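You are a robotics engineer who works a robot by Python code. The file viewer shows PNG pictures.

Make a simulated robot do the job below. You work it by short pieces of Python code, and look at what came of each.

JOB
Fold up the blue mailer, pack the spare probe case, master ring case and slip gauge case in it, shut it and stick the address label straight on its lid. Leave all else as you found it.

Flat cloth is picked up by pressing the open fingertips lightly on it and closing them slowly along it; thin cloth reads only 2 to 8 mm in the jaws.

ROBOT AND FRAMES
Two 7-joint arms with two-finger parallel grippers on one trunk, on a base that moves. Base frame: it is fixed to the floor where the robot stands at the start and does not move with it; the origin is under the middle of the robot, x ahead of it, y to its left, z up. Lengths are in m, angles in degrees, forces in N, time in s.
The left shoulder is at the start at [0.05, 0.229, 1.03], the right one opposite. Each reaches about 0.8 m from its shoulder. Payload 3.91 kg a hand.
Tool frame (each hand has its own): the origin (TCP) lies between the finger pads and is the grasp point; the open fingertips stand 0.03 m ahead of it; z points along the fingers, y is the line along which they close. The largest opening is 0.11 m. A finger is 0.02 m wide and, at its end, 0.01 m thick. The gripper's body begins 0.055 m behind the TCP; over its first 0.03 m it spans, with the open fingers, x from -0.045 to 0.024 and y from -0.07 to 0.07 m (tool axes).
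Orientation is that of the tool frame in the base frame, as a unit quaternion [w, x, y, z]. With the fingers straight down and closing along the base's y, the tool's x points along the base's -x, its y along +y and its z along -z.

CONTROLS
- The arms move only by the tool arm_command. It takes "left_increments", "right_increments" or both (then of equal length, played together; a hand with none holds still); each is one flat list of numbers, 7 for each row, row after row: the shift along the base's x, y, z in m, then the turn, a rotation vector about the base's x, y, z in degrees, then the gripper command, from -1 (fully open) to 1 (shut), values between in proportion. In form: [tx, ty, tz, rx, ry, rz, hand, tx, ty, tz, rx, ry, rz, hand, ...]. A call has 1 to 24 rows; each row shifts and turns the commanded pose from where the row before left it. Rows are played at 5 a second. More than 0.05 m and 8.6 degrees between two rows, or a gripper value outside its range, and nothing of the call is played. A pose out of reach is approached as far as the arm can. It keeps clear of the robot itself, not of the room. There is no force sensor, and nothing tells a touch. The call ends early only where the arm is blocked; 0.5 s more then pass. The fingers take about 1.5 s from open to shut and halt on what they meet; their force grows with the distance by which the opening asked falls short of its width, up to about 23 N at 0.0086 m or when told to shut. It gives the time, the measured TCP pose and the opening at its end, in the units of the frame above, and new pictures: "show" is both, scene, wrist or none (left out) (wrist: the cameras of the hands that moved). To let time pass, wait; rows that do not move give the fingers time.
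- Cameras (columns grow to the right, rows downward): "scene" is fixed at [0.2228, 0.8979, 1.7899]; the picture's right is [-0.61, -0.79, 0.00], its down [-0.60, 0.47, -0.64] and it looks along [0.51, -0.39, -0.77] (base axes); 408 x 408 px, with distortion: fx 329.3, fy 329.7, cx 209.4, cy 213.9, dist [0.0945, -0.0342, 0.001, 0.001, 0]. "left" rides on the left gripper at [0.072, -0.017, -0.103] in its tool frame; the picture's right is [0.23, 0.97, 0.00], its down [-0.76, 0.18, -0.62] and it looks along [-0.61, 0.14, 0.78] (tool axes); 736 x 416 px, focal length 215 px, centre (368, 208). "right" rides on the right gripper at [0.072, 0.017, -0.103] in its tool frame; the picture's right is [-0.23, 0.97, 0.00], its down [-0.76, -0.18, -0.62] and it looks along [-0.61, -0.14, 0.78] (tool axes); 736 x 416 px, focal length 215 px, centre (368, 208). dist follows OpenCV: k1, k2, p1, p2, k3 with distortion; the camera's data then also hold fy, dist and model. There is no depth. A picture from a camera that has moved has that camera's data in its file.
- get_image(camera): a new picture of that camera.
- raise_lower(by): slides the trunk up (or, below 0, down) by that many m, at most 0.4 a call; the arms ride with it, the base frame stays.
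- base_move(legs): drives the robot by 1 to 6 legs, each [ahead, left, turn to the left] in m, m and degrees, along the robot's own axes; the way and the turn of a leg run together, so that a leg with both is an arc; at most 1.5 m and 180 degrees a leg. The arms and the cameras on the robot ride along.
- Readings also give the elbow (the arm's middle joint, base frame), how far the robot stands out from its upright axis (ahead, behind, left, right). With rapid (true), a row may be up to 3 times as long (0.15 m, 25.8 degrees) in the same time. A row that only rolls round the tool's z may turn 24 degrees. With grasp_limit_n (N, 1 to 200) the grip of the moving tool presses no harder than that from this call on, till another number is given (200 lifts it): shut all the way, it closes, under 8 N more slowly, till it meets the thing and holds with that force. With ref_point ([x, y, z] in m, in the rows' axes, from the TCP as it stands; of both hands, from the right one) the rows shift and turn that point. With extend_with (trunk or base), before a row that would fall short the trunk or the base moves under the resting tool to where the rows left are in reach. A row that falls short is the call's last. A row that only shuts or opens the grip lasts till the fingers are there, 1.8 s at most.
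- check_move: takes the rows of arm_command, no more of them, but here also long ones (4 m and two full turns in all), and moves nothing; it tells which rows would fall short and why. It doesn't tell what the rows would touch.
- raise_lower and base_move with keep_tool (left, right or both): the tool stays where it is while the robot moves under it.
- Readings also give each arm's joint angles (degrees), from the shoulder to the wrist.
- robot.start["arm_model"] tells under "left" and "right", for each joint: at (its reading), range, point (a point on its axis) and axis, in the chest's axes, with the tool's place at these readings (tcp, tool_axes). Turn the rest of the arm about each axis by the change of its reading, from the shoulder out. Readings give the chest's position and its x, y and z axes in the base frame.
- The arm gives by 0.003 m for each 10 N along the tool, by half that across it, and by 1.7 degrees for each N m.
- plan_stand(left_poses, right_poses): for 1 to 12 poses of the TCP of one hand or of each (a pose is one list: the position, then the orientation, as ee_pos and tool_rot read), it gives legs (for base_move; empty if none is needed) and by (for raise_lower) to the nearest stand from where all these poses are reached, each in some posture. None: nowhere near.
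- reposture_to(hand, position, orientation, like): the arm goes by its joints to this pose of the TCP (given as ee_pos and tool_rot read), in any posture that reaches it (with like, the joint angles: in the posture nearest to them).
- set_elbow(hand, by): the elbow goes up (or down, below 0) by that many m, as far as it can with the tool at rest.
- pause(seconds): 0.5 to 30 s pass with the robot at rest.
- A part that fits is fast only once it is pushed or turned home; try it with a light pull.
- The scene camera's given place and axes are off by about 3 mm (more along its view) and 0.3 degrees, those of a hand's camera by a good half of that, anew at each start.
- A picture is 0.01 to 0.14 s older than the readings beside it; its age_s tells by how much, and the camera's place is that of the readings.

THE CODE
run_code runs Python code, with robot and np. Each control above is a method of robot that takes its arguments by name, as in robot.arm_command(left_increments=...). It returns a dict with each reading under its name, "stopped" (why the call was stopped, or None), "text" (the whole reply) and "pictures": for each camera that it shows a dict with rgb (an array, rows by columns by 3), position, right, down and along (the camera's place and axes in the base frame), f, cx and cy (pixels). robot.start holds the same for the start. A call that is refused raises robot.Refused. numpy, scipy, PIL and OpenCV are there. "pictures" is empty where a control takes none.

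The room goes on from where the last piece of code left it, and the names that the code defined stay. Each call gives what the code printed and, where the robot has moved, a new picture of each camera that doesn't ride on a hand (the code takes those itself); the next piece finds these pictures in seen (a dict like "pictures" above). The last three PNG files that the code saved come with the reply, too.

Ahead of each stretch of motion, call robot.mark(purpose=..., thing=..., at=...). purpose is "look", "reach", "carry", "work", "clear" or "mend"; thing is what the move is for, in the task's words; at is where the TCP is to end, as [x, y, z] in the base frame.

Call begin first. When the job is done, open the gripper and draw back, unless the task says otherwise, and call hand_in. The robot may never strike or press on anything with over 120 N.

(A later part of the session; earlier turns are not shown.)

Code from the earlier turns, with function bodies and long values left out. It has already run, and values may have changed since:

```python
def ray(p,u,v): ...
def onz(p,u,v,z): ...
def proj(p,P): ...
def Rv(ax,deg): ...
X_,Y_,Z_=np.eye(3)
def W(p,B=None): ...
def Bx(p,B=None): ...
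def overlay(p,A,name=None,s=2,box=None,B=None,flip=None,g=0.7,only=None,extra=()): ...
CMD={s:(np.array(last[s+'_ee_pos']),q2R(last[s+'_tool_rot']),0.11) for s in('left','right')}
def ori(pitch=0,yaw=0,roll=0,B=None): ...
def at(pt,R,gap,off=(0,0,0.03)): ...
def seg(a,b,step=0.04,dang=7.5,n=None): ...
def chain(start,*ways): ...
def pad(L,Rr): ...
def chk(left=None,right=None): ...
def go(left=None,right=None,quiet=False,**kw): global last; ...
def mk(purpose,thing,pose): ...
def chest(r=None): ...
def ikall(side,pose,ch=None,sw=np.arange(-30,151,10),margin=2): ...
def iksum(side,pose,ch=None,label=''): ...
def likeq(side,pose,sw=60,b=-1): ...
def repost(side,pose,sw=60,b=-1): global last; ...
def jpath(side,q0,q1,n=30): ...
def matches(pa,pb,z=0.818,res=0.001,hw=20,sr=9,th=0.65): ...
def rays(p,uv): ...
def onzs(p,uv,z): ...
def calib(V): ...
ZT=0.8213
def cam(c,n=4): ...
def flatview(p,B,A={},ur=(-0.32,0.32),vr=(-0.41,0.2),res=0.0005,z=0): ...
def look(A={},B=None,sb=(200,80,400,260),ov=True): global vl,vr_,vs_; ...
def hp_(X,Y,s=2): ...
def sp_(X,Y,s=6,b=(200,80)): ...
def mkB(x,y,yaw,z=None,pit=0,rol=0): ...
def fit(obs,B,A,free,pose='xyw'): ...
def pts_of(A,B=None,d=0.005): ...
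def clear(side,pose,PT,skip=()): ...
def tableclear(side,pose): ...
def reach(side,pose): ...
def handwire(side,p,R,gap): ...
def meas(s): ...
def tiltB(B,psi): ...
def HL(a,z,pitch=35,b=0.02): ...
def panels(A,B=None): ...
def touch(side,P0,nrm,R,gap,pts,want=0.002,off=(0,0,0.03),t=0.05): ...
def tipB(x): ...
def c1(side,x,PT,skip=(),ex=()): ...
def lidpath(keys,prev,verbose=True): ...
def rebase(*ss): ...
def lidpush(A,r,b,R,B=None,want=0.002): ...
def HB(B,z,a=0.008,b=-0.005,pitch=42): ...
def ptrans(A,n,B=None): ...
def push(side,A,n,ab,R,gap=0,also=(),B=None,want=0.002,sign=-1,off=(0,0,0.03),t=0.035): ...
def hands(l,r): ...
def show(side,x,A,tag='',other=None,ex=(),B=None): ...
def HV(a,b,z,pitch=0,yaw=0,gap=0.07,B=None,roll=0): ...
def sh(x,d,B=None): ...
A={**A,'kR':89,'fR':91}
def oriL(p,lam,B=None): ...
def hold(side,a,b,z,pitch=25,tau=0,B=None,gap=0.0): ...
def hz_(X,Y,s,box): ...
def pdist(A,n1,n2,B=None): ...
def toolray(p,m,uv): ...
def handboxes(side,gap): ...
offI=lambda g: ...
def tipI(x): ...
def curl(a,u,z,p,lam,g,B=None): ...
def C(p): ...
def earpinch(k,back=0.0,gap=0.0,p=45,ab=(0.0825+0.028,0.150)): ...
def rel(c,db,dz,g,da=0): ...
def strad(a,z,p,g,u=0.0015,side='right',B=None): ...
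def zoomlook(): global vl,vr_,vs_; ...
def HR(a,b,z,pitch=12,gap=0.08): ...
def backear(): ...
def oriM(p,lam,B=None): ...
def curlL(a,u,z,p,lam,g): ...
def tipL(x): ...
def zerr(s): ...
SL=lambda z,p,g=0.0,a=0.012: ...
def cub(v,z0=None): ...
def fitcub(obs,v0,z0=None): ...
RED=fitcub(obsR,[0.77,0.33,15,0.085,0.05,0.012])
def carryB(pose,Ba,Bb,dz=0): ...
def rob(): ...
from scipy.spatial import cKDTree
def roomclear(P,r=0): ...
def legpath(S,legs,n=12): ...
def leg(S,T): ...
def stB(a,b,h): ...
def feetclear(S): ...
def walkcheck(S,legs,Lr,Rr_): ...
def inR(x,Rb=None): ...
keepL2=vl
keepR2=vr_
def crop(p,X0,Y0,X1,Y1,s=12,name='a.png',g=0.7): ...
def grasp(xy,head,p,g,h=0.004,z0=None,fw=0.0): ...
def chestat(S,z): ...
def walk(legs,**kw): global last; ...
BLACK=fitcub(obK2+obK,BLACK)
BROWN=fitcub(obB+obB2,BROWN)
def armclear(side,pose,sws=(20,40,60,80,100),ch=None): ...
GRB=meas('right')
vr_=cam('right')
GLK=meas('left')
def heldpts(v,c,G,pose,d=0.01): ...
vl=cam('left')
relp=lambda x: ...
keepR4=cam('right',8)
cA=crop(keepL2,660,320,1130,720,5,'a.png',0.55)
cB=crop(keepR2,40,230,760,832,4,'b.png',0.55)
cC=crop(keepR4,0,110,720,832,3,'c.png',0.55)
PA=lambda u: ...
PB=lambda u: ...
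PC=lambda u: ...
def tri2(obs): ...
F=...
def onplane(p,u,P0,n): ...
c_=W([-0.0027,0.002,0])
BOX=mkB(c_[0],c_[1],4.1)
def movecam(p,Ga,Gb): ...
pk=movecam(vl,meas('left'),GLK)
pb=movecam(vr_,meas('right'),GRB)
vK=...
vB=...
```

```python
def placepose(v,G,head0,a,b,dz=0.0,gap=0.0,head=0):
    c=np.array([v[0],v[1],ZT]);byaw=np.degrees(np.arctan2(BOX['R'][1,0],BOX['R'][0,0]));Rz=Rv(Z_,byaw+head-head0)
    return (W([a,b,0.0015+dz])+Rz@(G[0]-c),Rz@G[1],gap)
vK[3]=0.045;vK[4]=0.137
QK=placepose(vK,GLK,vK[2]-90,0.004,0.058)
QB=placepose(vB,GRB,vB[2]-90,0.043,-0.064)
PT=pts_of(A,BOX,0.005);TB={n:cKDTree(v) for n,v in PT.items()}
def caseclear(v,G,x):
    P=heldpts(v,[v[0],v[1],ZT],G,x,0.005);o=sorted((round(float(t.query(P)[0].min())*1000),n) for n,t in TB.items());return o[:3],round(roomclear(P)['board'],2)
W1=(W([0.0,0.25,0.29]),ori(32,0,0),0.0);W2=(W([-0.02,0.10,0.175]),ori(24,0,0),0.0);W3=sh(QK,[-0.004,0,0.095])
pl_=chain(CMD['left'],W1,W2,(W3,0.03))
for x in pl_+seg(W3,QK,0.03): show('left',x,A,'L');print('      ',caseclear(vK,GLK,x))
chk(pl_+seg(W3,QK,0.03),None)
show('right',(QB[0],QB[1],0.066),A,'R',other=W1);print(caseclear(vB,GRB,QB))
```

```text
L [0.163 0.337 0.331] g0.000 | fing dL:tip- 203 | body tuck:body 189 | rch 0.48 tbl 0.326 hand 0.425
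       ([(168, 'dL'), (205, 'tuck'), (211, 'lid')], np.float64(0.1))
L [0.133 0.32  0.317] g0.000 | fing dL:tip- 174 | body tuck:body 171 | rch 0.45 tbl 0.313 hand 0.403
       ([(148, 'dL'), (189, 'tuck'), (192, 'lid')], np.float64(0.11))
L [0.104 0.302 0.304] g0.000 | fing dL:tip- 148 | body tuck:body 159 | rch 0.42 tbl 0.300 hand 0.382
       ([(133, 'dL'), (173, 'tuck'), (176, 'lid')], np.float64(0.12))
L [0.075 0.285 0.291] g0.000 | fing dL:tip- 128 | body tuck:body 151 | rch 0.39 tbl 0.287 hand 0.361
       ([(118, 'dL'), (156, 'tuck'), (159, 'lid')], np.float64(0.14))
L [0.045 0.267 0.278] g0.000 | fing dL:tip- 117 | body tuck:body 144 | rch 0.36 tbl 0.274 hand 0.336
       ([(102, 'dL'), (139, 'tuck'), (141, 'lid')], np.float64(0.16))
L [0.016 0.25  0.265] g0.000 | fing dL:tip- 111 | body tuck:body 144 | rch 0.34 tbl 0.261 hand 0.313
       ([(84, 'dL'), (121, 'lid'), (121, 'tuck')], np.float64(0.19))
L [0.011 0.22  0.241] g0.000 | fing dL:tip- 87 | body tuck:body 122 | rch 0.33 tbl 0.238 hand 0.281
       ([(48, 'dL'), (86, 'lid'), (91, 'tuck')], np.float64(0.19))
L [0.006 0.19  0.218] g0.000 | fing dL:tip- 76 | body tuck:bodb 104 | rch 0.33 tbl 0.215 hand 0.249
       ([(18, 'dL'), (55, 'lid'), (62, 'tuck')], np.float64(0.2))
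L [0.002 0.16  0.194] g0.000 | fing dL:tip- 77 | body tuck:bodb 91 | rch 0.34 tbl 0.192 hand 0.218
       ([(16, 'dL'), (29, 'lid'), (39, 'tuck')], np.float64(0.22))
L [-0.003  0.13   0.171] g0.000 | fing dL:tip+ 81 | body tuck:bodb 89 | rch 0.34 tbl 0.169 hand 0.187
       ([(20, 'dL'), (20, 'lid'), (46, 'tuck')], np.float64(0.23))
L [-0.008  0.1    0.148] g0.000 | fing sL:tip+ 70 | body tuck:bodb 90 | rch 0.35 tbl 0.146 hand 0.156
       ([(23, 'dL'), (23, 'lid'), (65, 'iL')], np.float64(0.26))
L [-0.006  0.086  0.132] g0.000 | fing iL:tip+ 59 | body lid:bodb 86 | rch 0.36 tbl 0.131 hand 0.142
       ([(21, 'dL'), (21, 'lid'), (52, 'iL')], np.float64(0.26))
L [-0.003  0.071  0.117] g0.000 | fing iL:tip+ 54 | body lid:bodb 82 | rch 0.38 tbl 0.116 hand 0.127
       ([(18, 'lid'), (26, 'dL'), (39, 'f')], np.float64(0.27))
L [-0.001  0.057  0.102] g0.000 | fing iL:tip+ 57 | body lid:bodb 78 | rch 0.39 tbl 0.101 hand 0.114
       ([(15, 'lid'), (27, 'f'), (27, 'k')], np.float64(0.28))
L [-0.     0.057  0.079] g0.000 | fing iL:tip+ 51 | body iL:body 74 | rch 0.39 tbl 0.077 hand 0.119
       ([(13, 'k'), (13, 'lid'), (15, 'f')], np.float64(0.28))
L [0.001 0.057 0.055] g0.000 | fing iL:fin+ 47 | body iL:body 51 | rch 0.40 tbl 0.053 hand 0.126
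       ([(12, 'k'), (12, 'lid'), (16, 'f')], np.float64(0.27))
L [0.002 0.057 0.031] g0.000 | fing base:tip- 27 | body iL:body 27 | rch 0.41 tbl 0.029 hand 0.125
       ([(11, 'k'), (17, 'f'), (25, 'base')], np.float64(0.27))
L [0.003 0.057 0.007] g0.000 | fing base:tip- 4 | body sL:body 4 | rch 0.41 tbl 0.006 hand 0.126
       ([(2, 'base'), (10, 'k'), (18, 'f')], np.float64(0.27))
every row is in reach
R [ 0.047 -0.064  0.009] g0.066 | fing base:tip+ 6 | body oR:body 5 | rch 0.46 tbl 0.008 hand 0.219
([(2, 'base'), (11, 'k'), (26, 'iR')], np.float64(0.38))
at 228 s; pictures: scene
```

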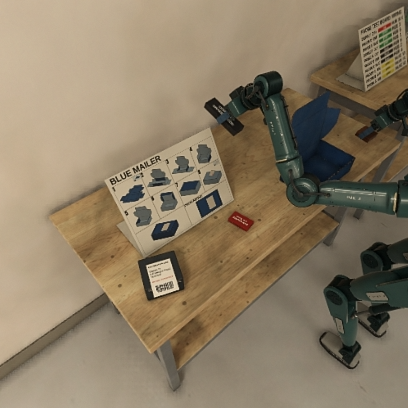

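```python
W1=(W([-0.025,0.25,0.28]),ori(32,0,0),0.0);W2=(W([-0.035,0.10,0.175]),ori(24,0,0),0.0);W3=sh(QK,[-0.003,0,0.088])
pl_=chain(CMD['left'],(W1,0.048),(W2,0.045),(W3,0.025))
mk('carry','spare probe case',QK)
go(pl_,None)
look(A,BOX)
```

```text
left [ 0.749  -0.0237  0.946 ] err mm [ 2.3  0.4 -0.4] deg [ 0.3  0.2 -0.2] gap 0.0449 q [63.8, 25.6, -71.1, 107.8, 47.5, -98.1, 74.0] elb [0.5753, 0.2455, 1.0622]
right [ 0.698  -0.2621  1.0029] err mm [ 0.1 -0.3  0.1] deg [0. 0. 0.] gap 0.0575 q [57.6, 46.0, -57.4, 133.1, 50.5, -102.7, 70.2] elb [0.541, -0.5404, 1.0693]
t 231.2 chest [0.2801, -0.11, 1.1826] stopped None
at 231 s; pictures: scene, a.png, b.png, c.png
```

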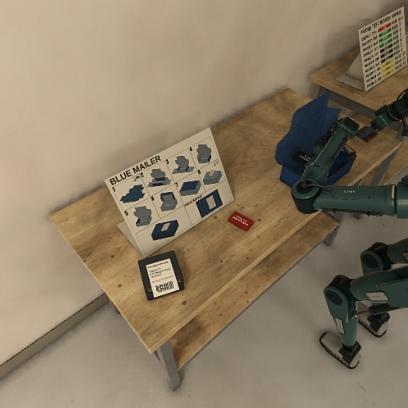

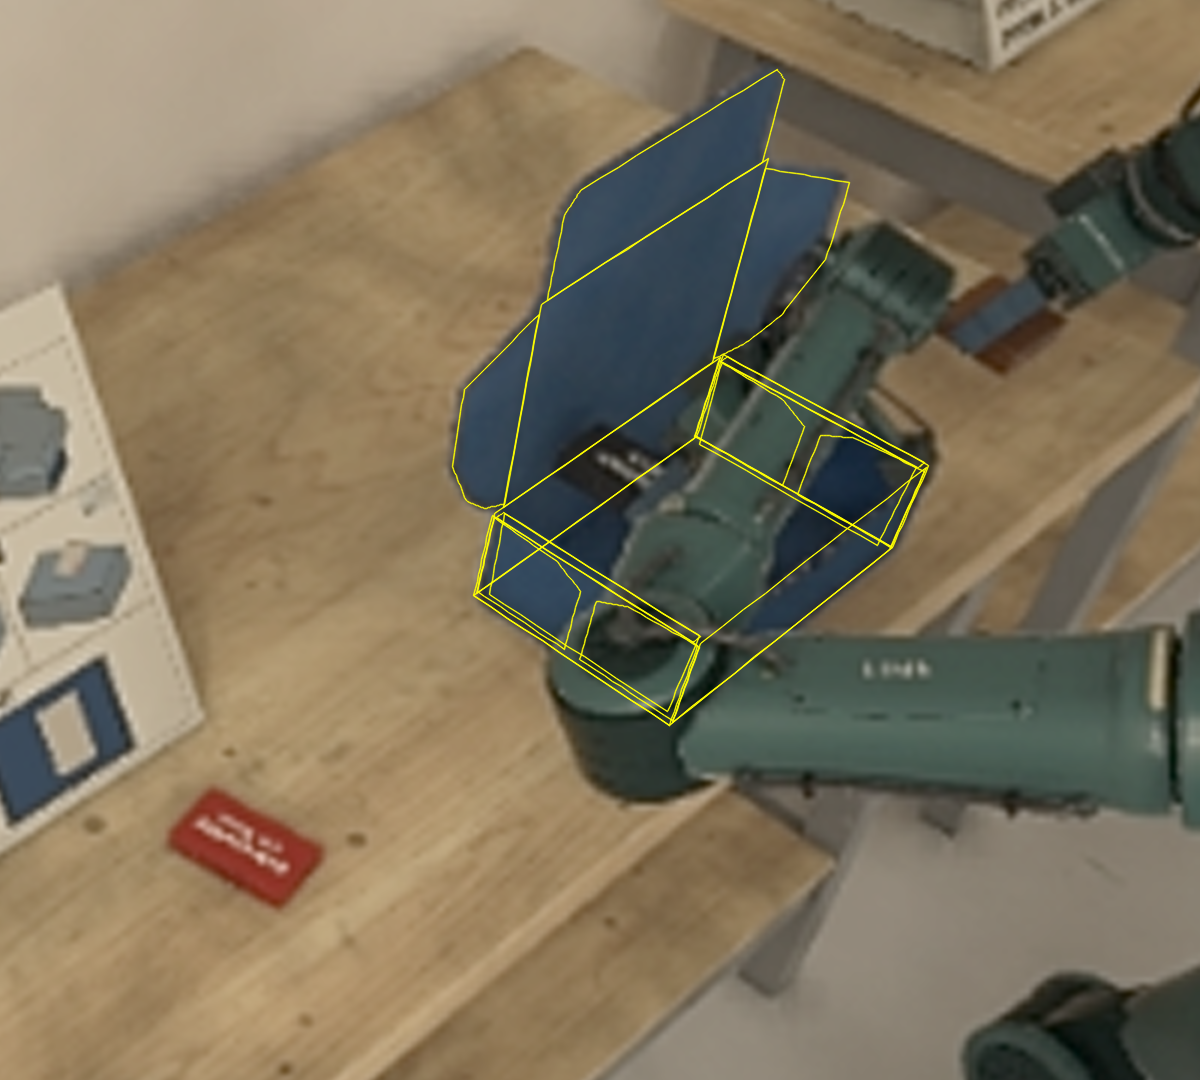

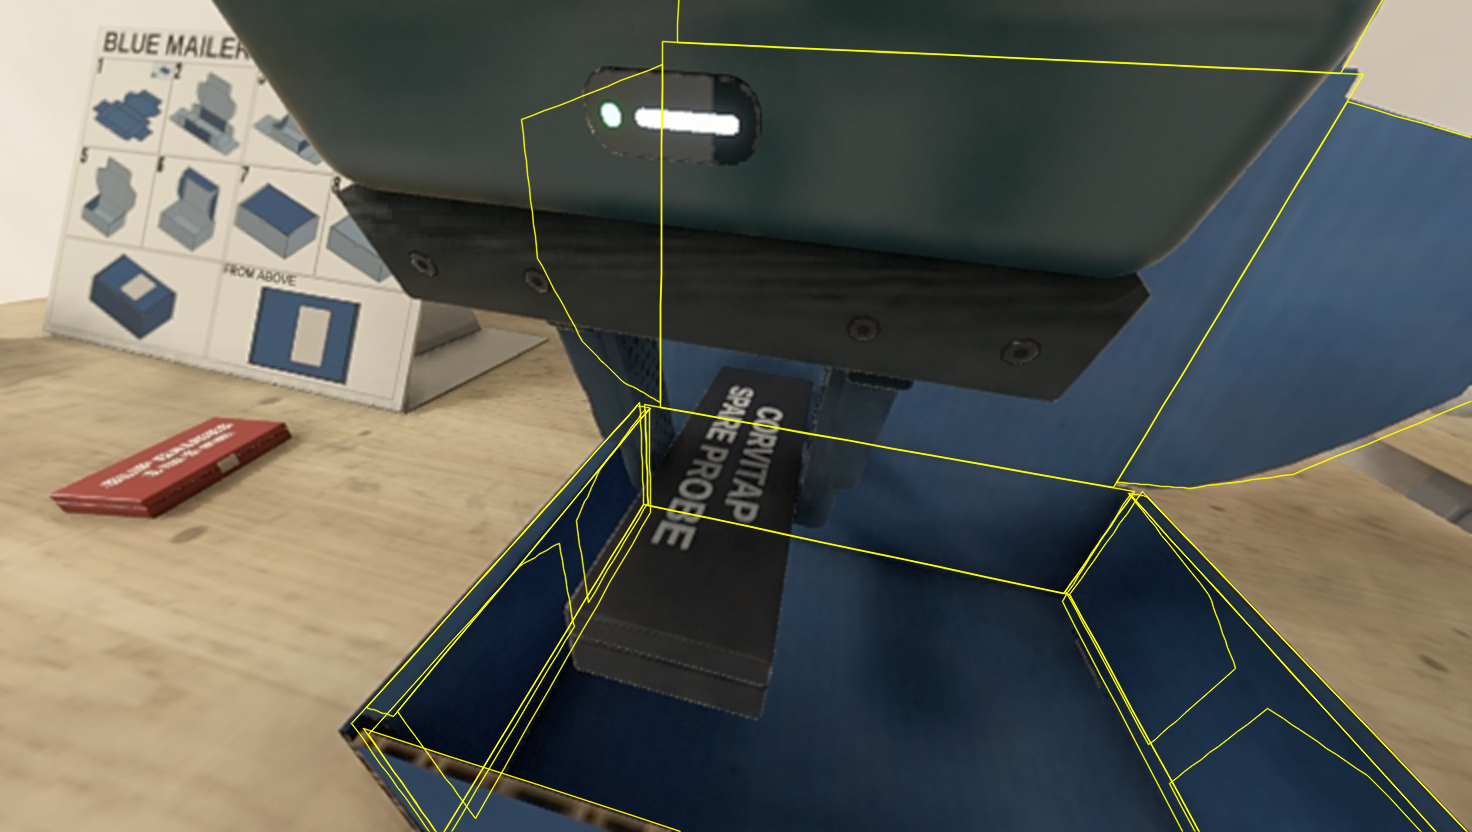

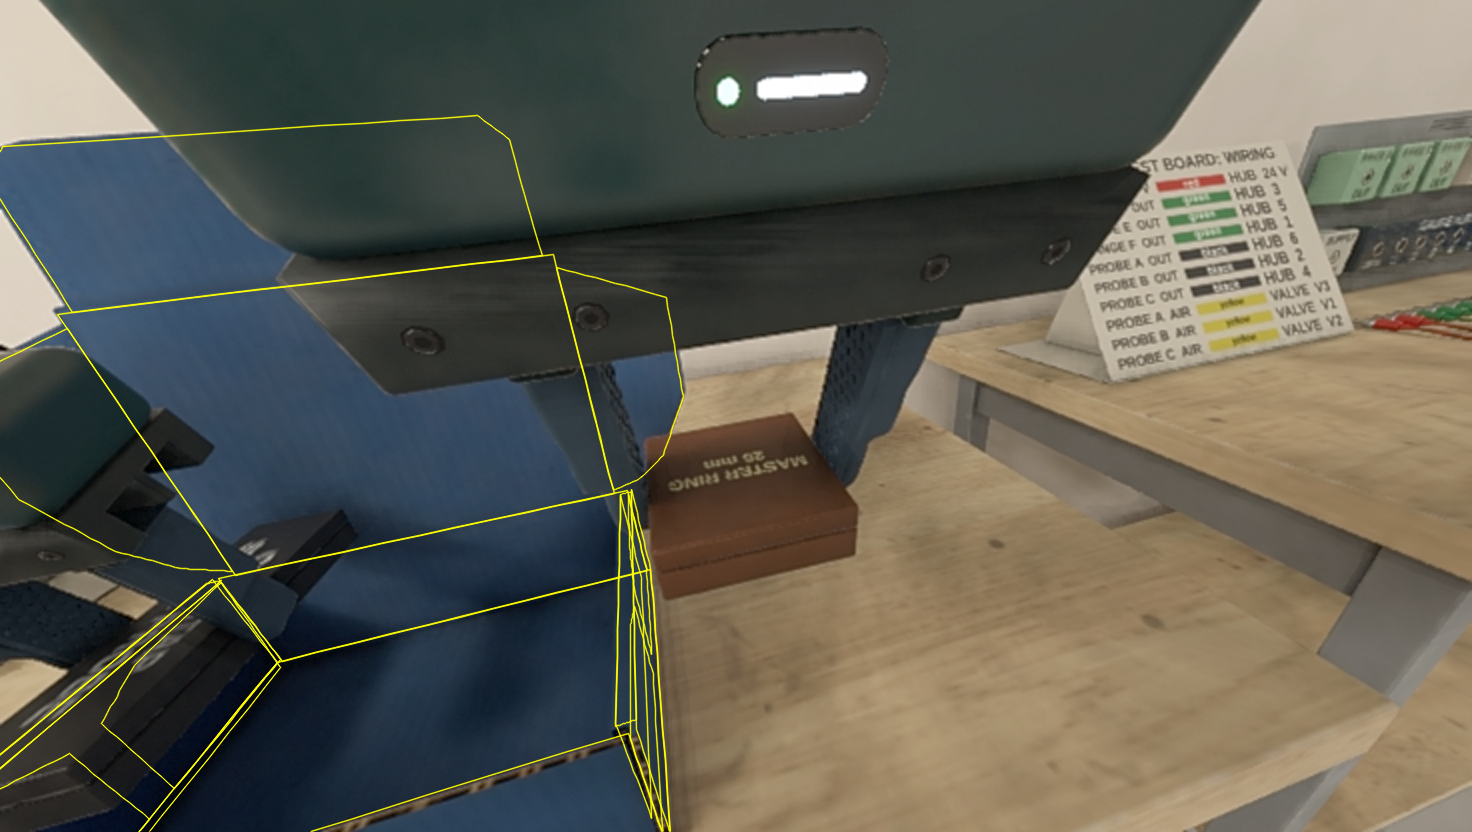

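```python
keepL5=vl
QK2=sh(QK,[-0.002,0,0])
go(chain(CMD['left'],(sh(QK2,[0,0,0.012]),0.022),(QK2,0.006)),None)
print(((meas('left')[0]-QK[0])*1000).round(1))
```

```text
left [ 0.7492 -0.0247  0.8592] err mm [ 1.5 -0.7  0.8] deg [ 0.2 -0.1 -0.2] gap 0.0449 q [56.2, 25.7, -76.9, 102.2, 38.7, -87.7, 74.0] elb [0.5625, 0.2474, 1.0237]
right [ 0.6979 -0.2623  1.0027] err mm [ 0.  -0.5 -0.1] deg [0. 0. 0.] gap 0.0575 q [57.3, 46.0, -57.6, 133.0, 50.3, -102.5, 70.2] elb [0.5429, -0.541, 1.0706]
t 232.8 chest [0.2787, -0.1104, 1.1841] stopped None
[-0.5 -0.8  0.8]
at 233 s; pictures: scene
```

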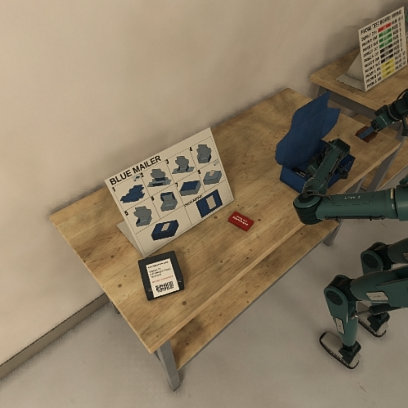

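```python
RED[:3]=[0.7623,0.3318,15.4]
Gr=grasp(RED[:2],RED[2],15,0.07,h=0.002)
Pr=(Gr[0]-Gr[1][:,2]*0.055,Gr[1],0.075)
O1=(QK2[0],QK2[1],0.056);O2=sh(O1,[-0.012,0.003,0.09]);O3=(W([-0.01,0.16,0.135]),ori(19,4,0),0.07);O4=(W([0.005,0.33,0.12]),ori(16,9,0),0.075)
pl_=chain(O1,(O2,0.03),O3,O4,Pr)
V1=(W([-0.02,-0.085,0.15]),ori(24,0,0),0.0);V2=sh(QB,[-0.008,0,0.075])
pr=[CMD['right']]*4+chain(CMD['right'],(V1,0.03),(V2,0.02),(sh(QB,[-0.001,0,0.012]),0.022),(QB,0.006))
(L_,R_),n=pad(pl_,pr)
for l,r in zip(L_,R_): show('left',l,A,'L',other=r);show('right',(r[0],r[1],0.058),A,'   R',other=l);print('        ',caseclear(vB,GRB,r))
chk(pl_,pr)
```

```text
L [-0.002  0.058  0.03 ] g0.056 | fing iL:fin+ 18 | body sL:body 26 | rch 0.40 tbl 0.028 hand 0.126
   R [-0.063 -0.177  0.153] g0.058 | fing oR:tip+ 75 | body dR:bodb 127 | rch 0.28 tbl 0.150 hand 0.126
         ([(72, 'oR'), (72, 'sR'), (73, 'f')], np.float64(0.54))
L [-0.005  0.059  0.052] g0.056 | fing iL:fin+ 17 | body iL:body 48 | rch 0.39 tbl 0.050 hand 0.127
   R [-0.063 -0.177  0.153] g0.058 | fing oR:tip+ 75 | body dR:bodb 127 | rch 0.28 tbl 0.150 hand 0.127
         ([(72, 'oR'), (72, 'sR'), (73, 'f')], np.float64(0.54))
L [-0.008  0.059  0.075] g0.056 | fing iL:tip+ 21 | body iL:body 71 | rch 0.39 tbl 0.073 hand 0.121
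   R [-0.063 -0.177  0.153] g0.058 | fing oR:tip+ 75 | body dR:bodb 127 | rch 0.28 tbl 0.150 hand 0.121
         ([(72, 'oR'), (72, 'sR'), (73, 'f')], np.float64(0.54))
L [-0.011  0.06   0.097] g0.056 | fing iL:tip+ 28 | body lid:bodb 88 | rch 0.38 tbl 0.095 hand 0.117
   R [-0.063 -0.177  0.153] g0.058 | fing oR:tip+ 75 | body dR:bodb 127 | rch 0.28 tbl 0.150 hand 0.117
         ([(72, 'oR'), (72, 'sR'), (73, 'f')], np.float64(0.54))
L [-0.008  0.094  0.1  ] g0.061 | fing sL:tip+ 23 | body lid:bodb 82 | rch 0.37 tbl 0.099 hand 0.125
   R [-0.049 -0.154  0.145] g0.058 | fing iR:tip+ 67 | body dR:bodb 110 | rch 0.30 tbl 0.143 hand 0.125
         ([(61, 'f'), (61, 'iR'), (61, 'oR')], np.float64(0.51))
L [-0.004  0.127  0.104] g0.065 | fing sL:tip- 36 | body lid:bodb 76 | rch 0.37 tbl 0.102 hand 0.134
   R [-0.035 -0.131  0.138] g0.058 | fing iR:tip+ 62 | body dR:bodb 94 | rch 0.33 tbl 0.135 hand 0.134
         ([(54, 'iR'), (54, 'oR'), (54, 'sR')], np.float64(0.48))
L [-0.     0.161  0.107] g0.070 | fing oL:tip- 29 | body dL:bodb 70 | rch 0.37 tbl 0.105 hand 0.144
   R [-0.022 -0.108  0.13 ] g0.058 | fing oR:tip- 53 | body dR:bodb 83 | rch 0.35 tbl 0.128 hand 0.144
         ([(47, 'iR'), (47, 'oR'), (47, 'sR')], np.float64(0.46))
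L [0.002 0.195 0.104] g0.071 | fing sL:tip- 35 | body dL:bodb 66 | rch 0.37 tbl 0.102 hand 0.154
   R [-0.008 -0.085  0.123] g0.058 | fing iR:tip- 44 | body dR:bodb 78 | rch 0.38 tbl 0.121 hand 0.154
         ([(40, 'iR'), (40, 'sR'), (42, 'oR')], np.float64(0.43))
L [0.005 0.229 0.1  ] g0.072 | fing oL:tip- 61 | body dL:bodb 66 | rch 0.37 tbl 0.099 hand 0.182
   R [ 0.004 -0.08   0.113] g0.058 | fing iR:tip- 35 | body dR:bodb 68 | rch 0.39 tbl 0.111 hand 0.182
         ([(32, 'iR'), (32, 'sR'), (35, 'oR')], np.float64(0.42))
L [0.008 0.263 0.097] g0.073 | fing dL:fin- 80 | body dL:body 78 | rch 0.37 tbl 0.096 hand 0.211
   R [ 0.016 -0.075  0.103] g0.058 | fing iR:tip- 26 | body dR:bodb 60 | rch 0.41 tbl 0.102 hand 0.211
         ([(26, 'iR'), (26, 'sR'), (31, 'oR')], np.float64(0.41))
L [0.01  0.297 0.094] g0.074 | fing dL:fin- 96 | body dL:body 91 | rch 0.38 tbl 0.093 hand 0.239
   R [ 0.027 -0.07   0.094] g0.058 | fing sR:tip- 19 | body lid:bodb 50 | rch 0.42 tbl 0.092 hand 0.239
         ([(24, 'iR'), (24, 'sR'), (31, 'kR')], np.float64(0.4))
L [0.013 0.331 0.091] g0.075 | fing dL:fin- 120 | body dL:body 113 | rch 0.39 tbl 0.090 hand 0.268
   R [ 0.039 -0.064  0.084] g0.058 | fing sR:tip- 16 | body lid:bodb 37 | rch 0.44 tbl 0.083 hand 0.268
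         ([(19, 'k'), (19, 'lid'), (26, 'iR')], np.float64(0.39))
L [0.015 0.357 0.079] g0.075 | fing dL:fin- 143 | body dL:body 134 | rch 0.41 tbl 0.079 hand 0.293
   R [ 0.042 -0.064  0.063] g0.058 | fing iR:tip- 15 | body lid:bodb 34 | rch 0.44 tbl 0.062 hand 0.293
         ([(17, 'k'), (17, 'lid'), (26, 'iR')], np.float64(0.39))
L [0.016 0.383 0.068] g0.075 | fing dL:fin- 166 | body dL:body 156 | rch 0.42 tbl 0.067 hand 0.319
   R [ 0.044 -0.064  0.042] g0.058 | fing iR:fin- 10 | body lid:bodb 30 | rch 0.45 tbl 0.041 hand 0.319
         ([(14, 'k'), (25, 'lid'), (26, 'iR')], np.float64(0.39))
L [0.018 0.409 0.056] g0.075 | fing dL:fin- 189 | body dL:body 180 | rch 0.43 tbl 0.055 hand 0.344
   R [ 0.046 -0.064  0.021] g0.058 | fing iR:fin- 10 | body iR:body 17 | rch 0.46 tbl 0.020 hand 0.344
         ([(12, 'k'), (14, 'base'), (26, 'iR')], np.float64(0.38))
L [0.018 0.409 0.056] g0.075 | fing dL:fin- 189 | body dL:body 180 | rch 0.43 tbl 0.055 hand 0.345
   R [ 0.047 -0.064  0.017] g0.058 | fing iR:fin- 10 | body iR:body 13 | rch 0.46 tbl 0.016 hand 0.345
         ([(10, 'base'), (12, 'k'), (26, 'iR')], np.float64(0.38))
L [0.018 0.409 0.056] g0.075 | fing dL:fin- 189 | body dL:body 180 | rch 0.43 tbl 0.055 hand 0.345
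   R [ 0.047 -0.064  0.013] g0.058 | fing base:tip+ 10 | body oR:body 9 | rch 0.46 tbl 0.012 hand 0.345
         ([(6, 'base'), (11, 'k'), (26, 'iR')], np.float64(0.38))
L [0.018 0.409 0.056] g0.075 | fing dL:fin- 189 | body dL:body 180 | rch 0.43 tbl 0.055 hand 0.345
   R [ 0.047 -0.064  0.009] g0.058 | fing base:tip+ 6 | body oR:body 5 | rch 0.46 tbl 0.008 hand 0.345
         ([(2, 'base'), (11, 'k'), (26, 'iR')], np.float64(0.38))
every row is in reach
at 233 s; pictures: scene
```

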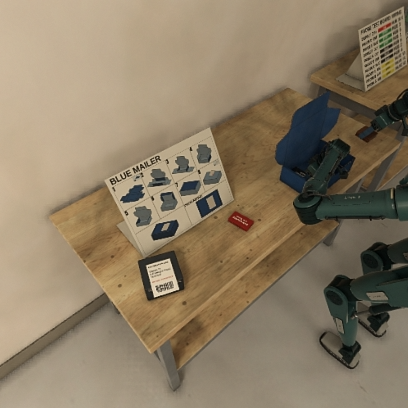

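```python
mk('clear','spare probe case',O2)
go([O1],None,quiet=True)
mk('carry','master ring case',QB)
pr=[CMD['right']]*3+chain(CMD['right'],(V1,0.03),(V2,0.02),(sh(QB,[-0.001,0,0.012]),0.022),(sh(QB,[0,0,0.002]),0.006))
go(pl_,pr)
print(((meas('right')[0]-QB[0])*1000).round(1))
look(A,BOX);overlay(vl,None,'b.png',flip=2,extra=list(cub(RED)))
```

```text
left [0.744  0.3272 0.9078] err mm [ 0.8  0.7 -0.2] deg [ 0.1 -0.2 -0.1] gap 0.0751 q [50.8, 70.3, -58.0, 97.7, 67.4, -74.3, 39.1] elb [0.4096, 0.4108, 1.1135]
right [ 0.8022 -0.142   0.8623] err mm [-0.5 -0.1 -0.1] deg [ 0.3 -0.2 -0.1] gap 0.0575 q [55.5, 19.4, -70.4, 90.0, 38.2, -84.9, 61.1] elb [0.592, -0.4127, 1.0221]
t 237.0 chest [0.2798, -0.1105, 1.1832] stopped None
[-0.5 -0.1  1.9]
at 237 s; pictures: scene, a.png, c.png, b.png
```

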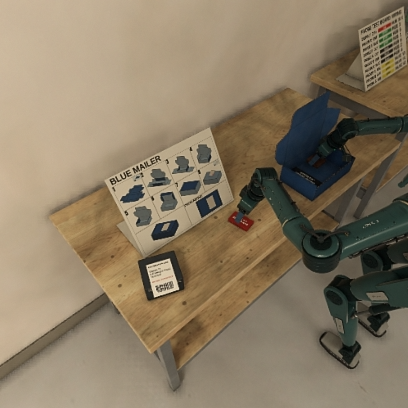

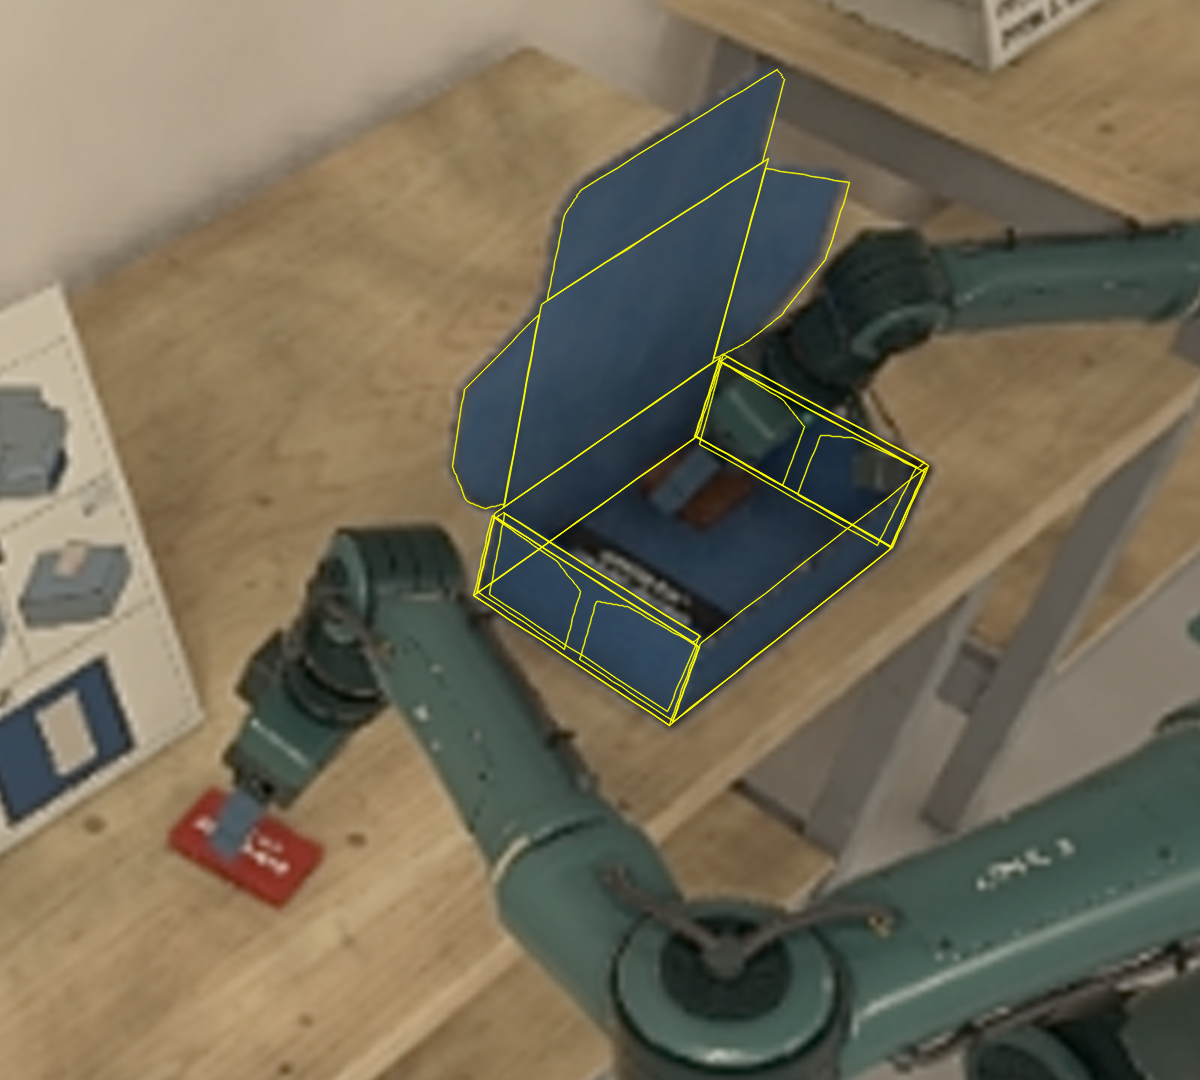

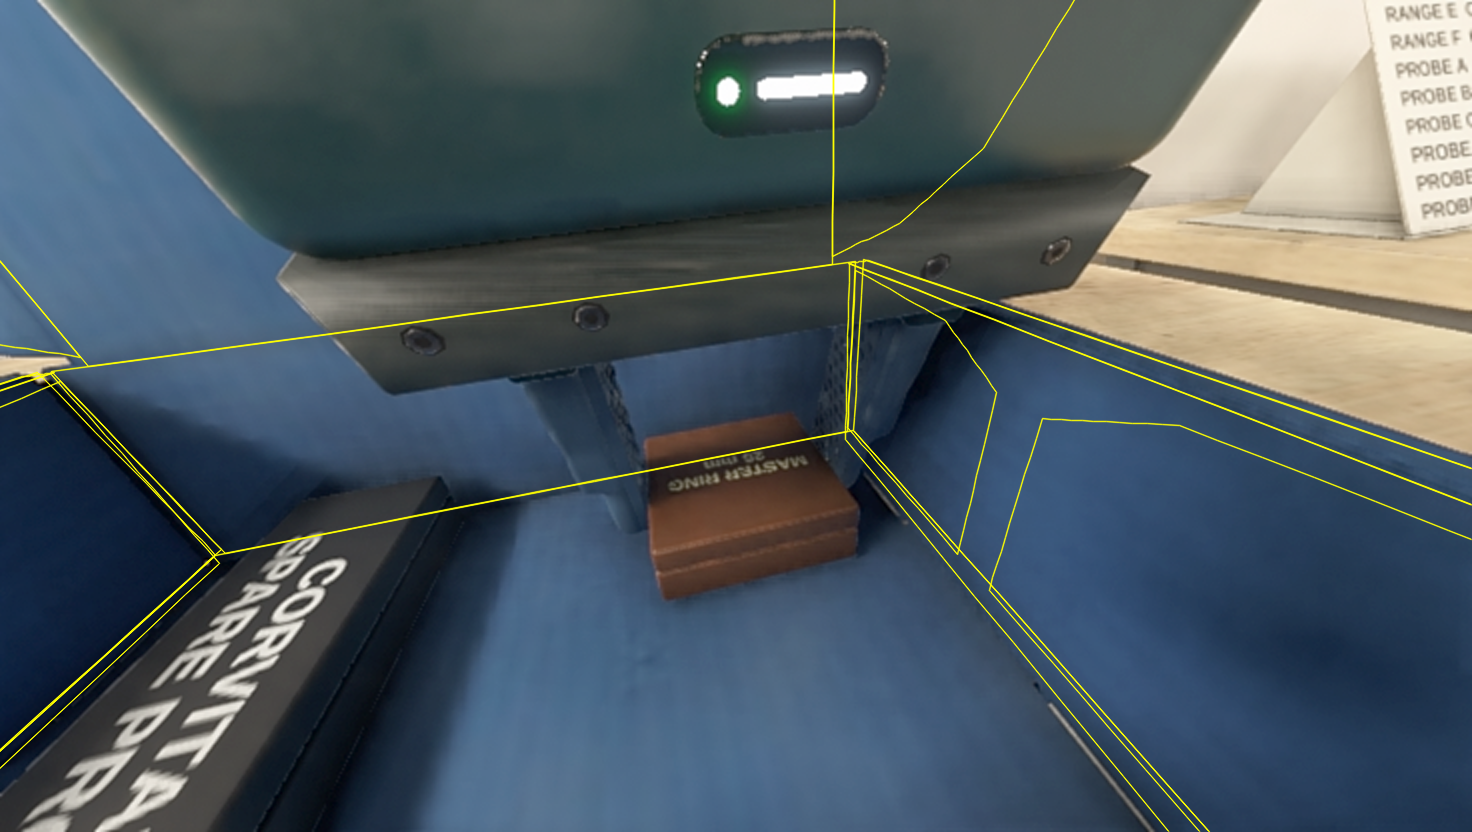

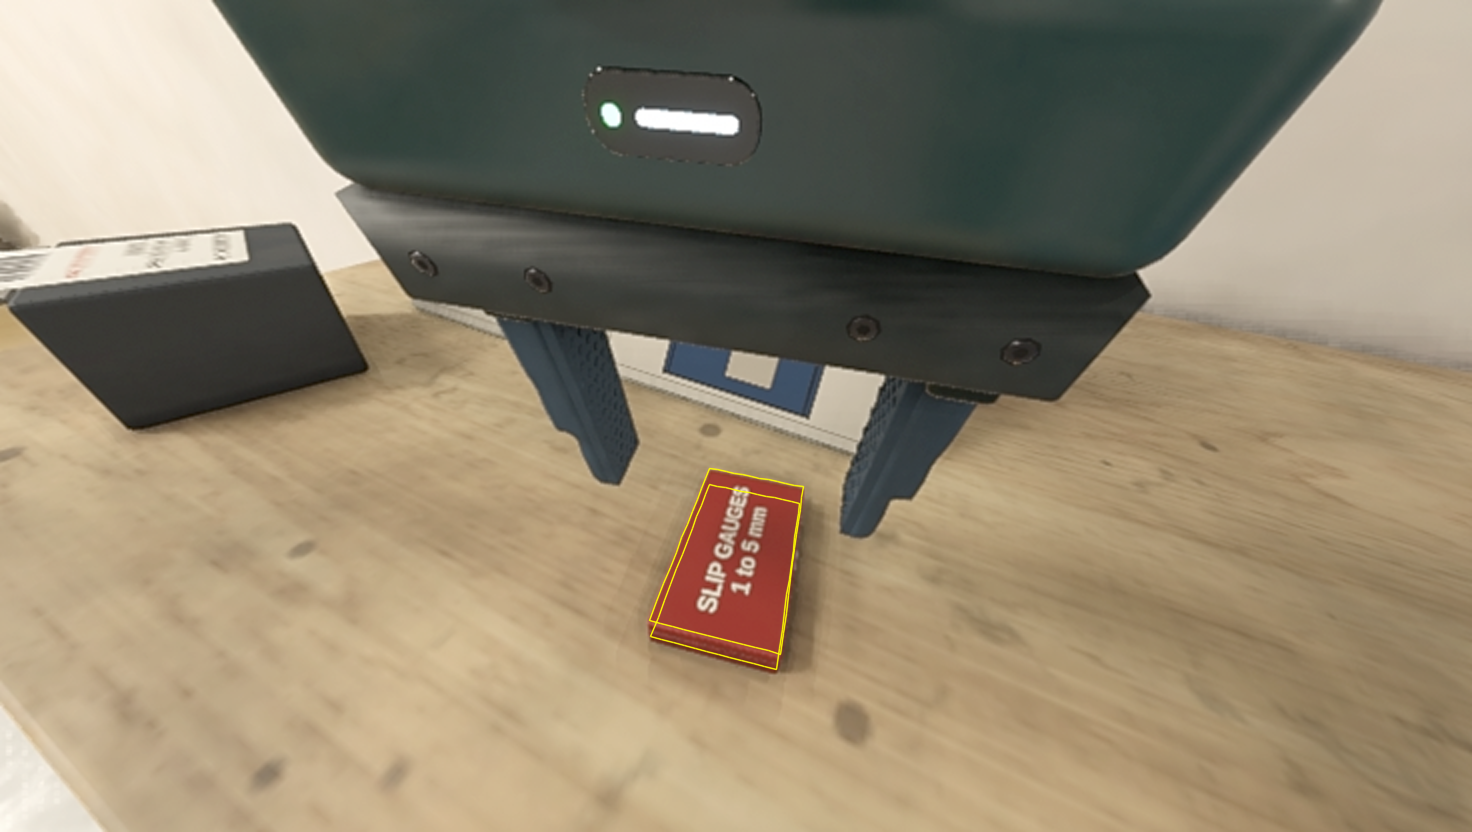

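```python
keepLab2=cam('left',8);keepR6=vr_
Gr=grasp(RED[:2]+[-0.001,-0.001],RED[2],15,0.068,h=0.002)
mk('reach','slip gauge case',Gr)
go(seg(CMD['left'],Gr,0.016),[QB,QB,(QB[0],QB[1],0.066)],quiet=True)
Grc=(Gr[0],Gr[1],0.0)
go([Grc],None,grasp_limit_n=18)
GLR=meas('left')
vl=cam('left');vr_=cam('right');overlay(vl,None,'a.png',flip=2,extra=list(cub(RED)));overlay(vr_,None,'b.png',flip=2)
```

```text
left [0.7571 0.3311 0.8531] err mm [ 1.2  1.8 -1.8] deg [ 0.1 -0.1 -0.1] gap 0.0496 q [48.9, 65.8, -62.2, 90.4, 64.6, -67.7, 38.0] elb [0.4227, 0.4032, 1.0981]
right [ 0.8016 -0.1427  0.8611] err mm [-1.1 -0.8  0.7] deg [ 0.3 -0.2 -0.1] gap 0.0657 q [55.3, 19.2, -70.5, 89.7, 38.0, -84.5, 61.0] elb [0.5905, -0.4129, 1.0203]
t 239.7 chest [0.2799, -0.1101, 1.183] stopped None
at 240 s; pictures: scene, a.png, b.png
```

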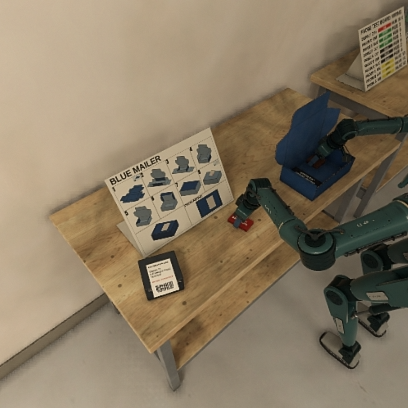

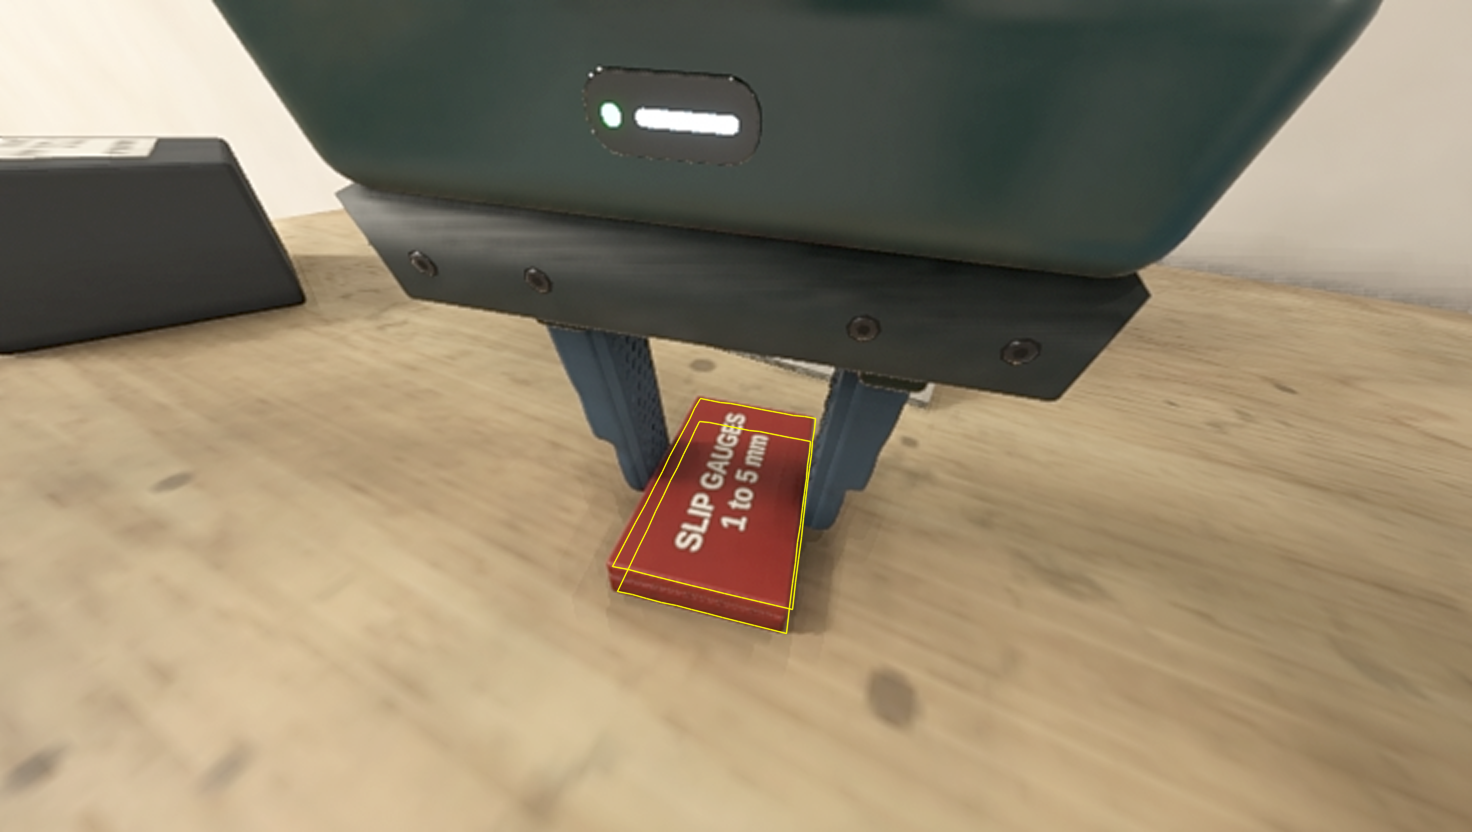

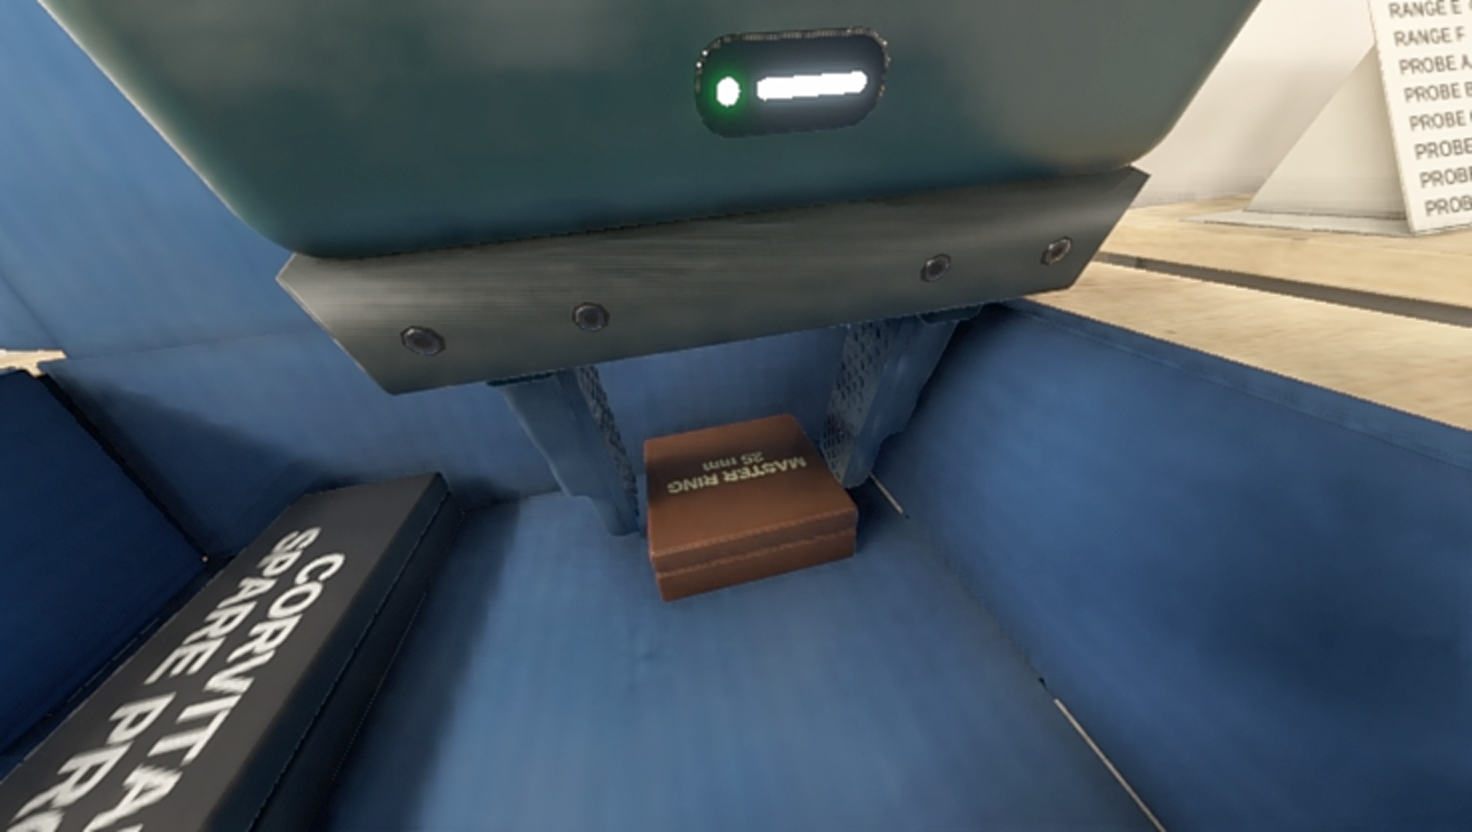

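```python
if '_panels0' not in globals(): _panels0=panels
def panels(A,B=None):
    P=_panels0(A,B);B=B or BOX
    for n in('lid','tuck','dL','dR'): P[n]=P[n]+B['R']@[0,0,0.0023]
    return P
HG=np.array([0.0825,0,0.0758])
def un(be): b=np.radians(be);return np.array([-np.cos(b),0,np.sin(b)]),np.array([-np.sin(b),0,-np.cos(b)])
def tuckpose(be,de,gap,n=0.042,b=-0.080,ga=45,back=0,dz=0,B=None):
    B=B or BOX;u,nn=un(be);c,s=np.cos(np.radians(de)),np.sin(np.radians(de));t=c*u+s*nn;m=-s*u+c*nn
    z=-t*np.cos(np.radians(ga))+Y_*np.sin(np.radians(ga));y=m;R=B['R']@np.stack([np.cross(y,z),y,z],1)
    P=HG+0.158*u+n*t+b*Y_-back*z+[0,0,dz]
    return at(W(P,B),R,gap,(0,0,0.015))
def flappose(side,be,de,head,pitch=55,r=0.118,n=0.04,off=0.0,B=None):
    "closed fingertips' front upper corner on the flap's outer face; head = |heading|"
    B=B or BOX;sg=1 if side=='left' else -1;u,nn=un(be);c,s=np.cos(np.radians(de)),np.sin(np.radians(de))
    t=c*sg*Y_+s*nn;out=s*sg*Y_-c*nn
    P=HG+r*u+sg*0.1145*Y_+n*t+(0.0015+off)*out
    return at(W(P,B),ori(pitch,-sg*head,0,B),0.0,(-0.009,-sg*0.009,0.03))
def AA(be,**k): return {**A,'lid':90-be,**k}
T0=tuckpose(92.5,0,0.04);print(np.round(T0[1],2),np.round(ori(45,90,0),2))
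for de in(0,30,60,90,108): x=tuckpose(90,de,0.003);show('right',x,AA(90,tuck=de),'T%d'%de,other=flappose('left',90,70,75),ex=('tuck',));iksum('right',x)
for de in(0,30,60,95): x=flappose('left',90,de,100-de*0.3);show('left',x,AA(90,dL=de),'FL%d'%de,other=T0);iksum('left',x)
for be in(90,60,45,30):
    l=flappose('left',be,96,72);r=flappose('right',be,96,72);a_=AA(be,dL=96,dR=96,tuck=70)
    show('left',l,a_,'be%d'%be,other=r,ex=('dL',));show('right',r,a_,'be%d'%be,other=l,ex=('dR',));iksum('left',l);iksum('right',r)
```

```text
[[ 0.02 -1.   -0.08]
 [-0.71 -0.07  0.7 ]
 [-0.71  0.04 -0.71]] [[ 0.05 -1.   -0.05]
 [-0.71 -0.07  0.71]
 [-0.71  0.   -0.71]]
T0 [ 0.083 -0.069  0.265] g0.003 | fing lid:tip- 24 | body tuck:body 40 | rch 0.53 tbl 0.260 hand 0.208
 | q6+1 sw 10..140(14) best 60 [79, 26, -56, 68, -75, 85, 128] | q6-1 sw 10..110(11) best 60 [79, 26, -56, 68, 105, -85, -52] 
T30 [ 0.067 -0.069  0.261] g0.003 | fing lid:tip- 24 | body tuck:body 40 | rch 0.43 tbl 0.251 hand 0.203
 | q6+1 sw -10..130(16) best 50 [60, 33, -40, 98, -99, 73, 124] | q6-1 sw -10..120(15) best 50 [60, 33, -40, 98, 81, -73, -56] 
T60 [ 0.055 -0.069  0.249] g0.003 | fing lid:tip+ 24 | body tuck:body 40 | rch 0.36 tbl 0.221 hand 0.197
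 | q6+1 sw -20..130(17) best 50 [43, 38, -36, 115, -118, 51, 112] | q6-1 sw -20..130(18) best 50 [43, 38, -36, 115, 62, -51, -68] 
T90 [ 0.051 -0.069  0.234] g0.003 | fing lid:tip+ 24 | body tuck:body 40 | rch 0.36 tbl 0.176 hand 0.193
 | q6+1 sw -20..120(14) best 50 [27, 39, -36, 115, -129, 20, 88] | q6-1 sw -20..120(15) best 50 [27, 39, -36, 115, 51, -20, -92] 
T108 [ 0.053 -0.069  0.224] g0.003 | fing lid:tip+ 20 | body dR:body 30 | rch 0.39 tbl 0.116 hand 0.192
 | q6+1 sw -20..130(16) best 50 [23, 37, -38, 108, -34, 6, -24] | q6-1 sw -10..130(14) best 70 [40, 47, -62, 108, -107, -14, 60] 
FL0 [0.094 0.158 0.186] g0.000 | fing dL:tip- 1 | body dL:body 59 | rch 0.56 tbl 0.177 hand 0.226
 | q6+1 sw 20..130(12) best 80 [79, 39, -76, 54, -46, 85, 94] | q6-1 sw 20..100(9) best 80 [79, 39, -76, 54, 134, -85, -86] 
FL30 [0.073 0.155 0.186] g0.000 | fing dL:tip- 1 | body dL:body 62 | rch 0.51 tbl 0.177 hand 0.226
 | q6+1 sw 10..130(13) best 60 [60, 43, -47, 73, -67, 82, 112] | q6-1 sw 10..110(11) best 60 [60, 43, -47, 73, 113, -82, -68] 
FL60 [0.057 0.142 0.186] g0.000 | fing dL:tip- 2 | body dL:body 68 | rch 0.47 tbl 0.177 hand 0.213
 | q6+1 sw 10..140(14) best 50 [47, 42, -31, 88, -80, 79, 127] | q6-1 sw 10..140(12) best 50 [47, 42, -31, 88, 100, -79, -53] 
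FL95 [0.049 0.12  0.186] g0.000 | fing dL:tip- 2 | body tuck:bodb 66 | rch 0.42 tbl 0.177 hand 0.192
 | q6+1 sw 0..140(16) best 70 [56, 54, -53, 100, -76, 55, 141] | q6-1 sw 0..140(13) best 50 [41, 42, -29, 100, 90, -70, -37] 
be90 [0.05  0.12  0.186] g0.000 | fing lid:tip+ 22 | body tuck:bodb 52 | rch 0.43 tbl 0.177 hand 0.222
be90 [ 0.05  -0.12   0.186] g0.000 | fing lid:tip- 22 | body tuck:bodb 52 | rch 0.44 tbl 0.177 hand 0.222
 | q6+1 sw 0..140(16) best 60 [48, 48, -40, 99, -83, 63, 142] | q6-1 sw 0..140(13) best 50 [42, 42, -29, 99, 90, -71, -37] 
 | q6+1 sw -10..130(16) best 50 [47, 38, -34, 95, -88, 71, 140] | q6-1 sw -10..110(13) best 50 [47, 38, -34, 95, 92, -71, -40] 
be60 [-0.004  0.12   0.151] g0.000 | fing lid:tip+ 24 | body tuck:bodb 55 | rch 0.38 tbl 0.141 hand 0.222
be60 [-0.004 -0.12   0.151] g0.000 | fing lid:tip- 24 | body tuck:bodb 55 | rch 0.40 tbl 0.141 hand 0.222
 | q6+1 sw 0..140(16) best 30 [22, 29, -7, 111, -104, 85, 141] | q6-1 sw 0..140(14) best 50 [27, 44, -22, 111, 87, -68, -36] 
 | q6+1 sw 0..140(15) best 50 [33, 42, -28, 107, -92, 69, 142] | q6-1 sw 0..140(13) best 50 [33, 42, -28, 107, 88, -69, -38] 
be45 [-0.022  0.12   0.124] g0.000 | fing lid:tip+ 26 | body lid:bodb 52 | rch 0.37 tbl 0.114 hand 0.222
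be45 [-0.022 -0.12   0.124] g0.000 | fing lid:tip- 26 | body lid:bodb 52 | rch 0.39 tbl 0.114 hand 0.222
 | q6+1 sw 0..140(15) best 50 [20, 44, -20, 113, -95, 67, 142] | q6-1 sw 0..140(14) best 50 [20, 44, -20, 113, 85, -67, -38] 
 | q6+1 sw -10..140(16) best 50 [27, 42, -26, 109, -94, 67, 140] | q6-1 sw -10..140(15) best 50 [27, 42, -26, 109, 86, -67, -40] 
be30 [-0.033  0.12   0.093] g0.000 | fing sL:tip+ 11 | body lid:bodb 48 | rch 0.37 tbl 0.083 hand 0.222
be30 [-0.033 -0.12   0.093] g0.000 | fing sR:tip- 11 | body lid:bodb 48 | rch 0.39 tbl 0.083 hand 0.222
 | q6+1 sw -10..140(15) best 50 [15, 43, -19, 113, -97, 64, 138] | q6-1 sw -10..140(14) best 50 [15, 43, -19, 113, 83, -64, -42] 
 | q6+1 sw -10..140(15) best 50 [21, 41, -26, 109, -95, 65, 136] | q6-1 sw -10..140(14) best 50 [21, 41, -26, 109, 85, -65, -44]
at 240 s; pictures: none, as the robot has not moved
```

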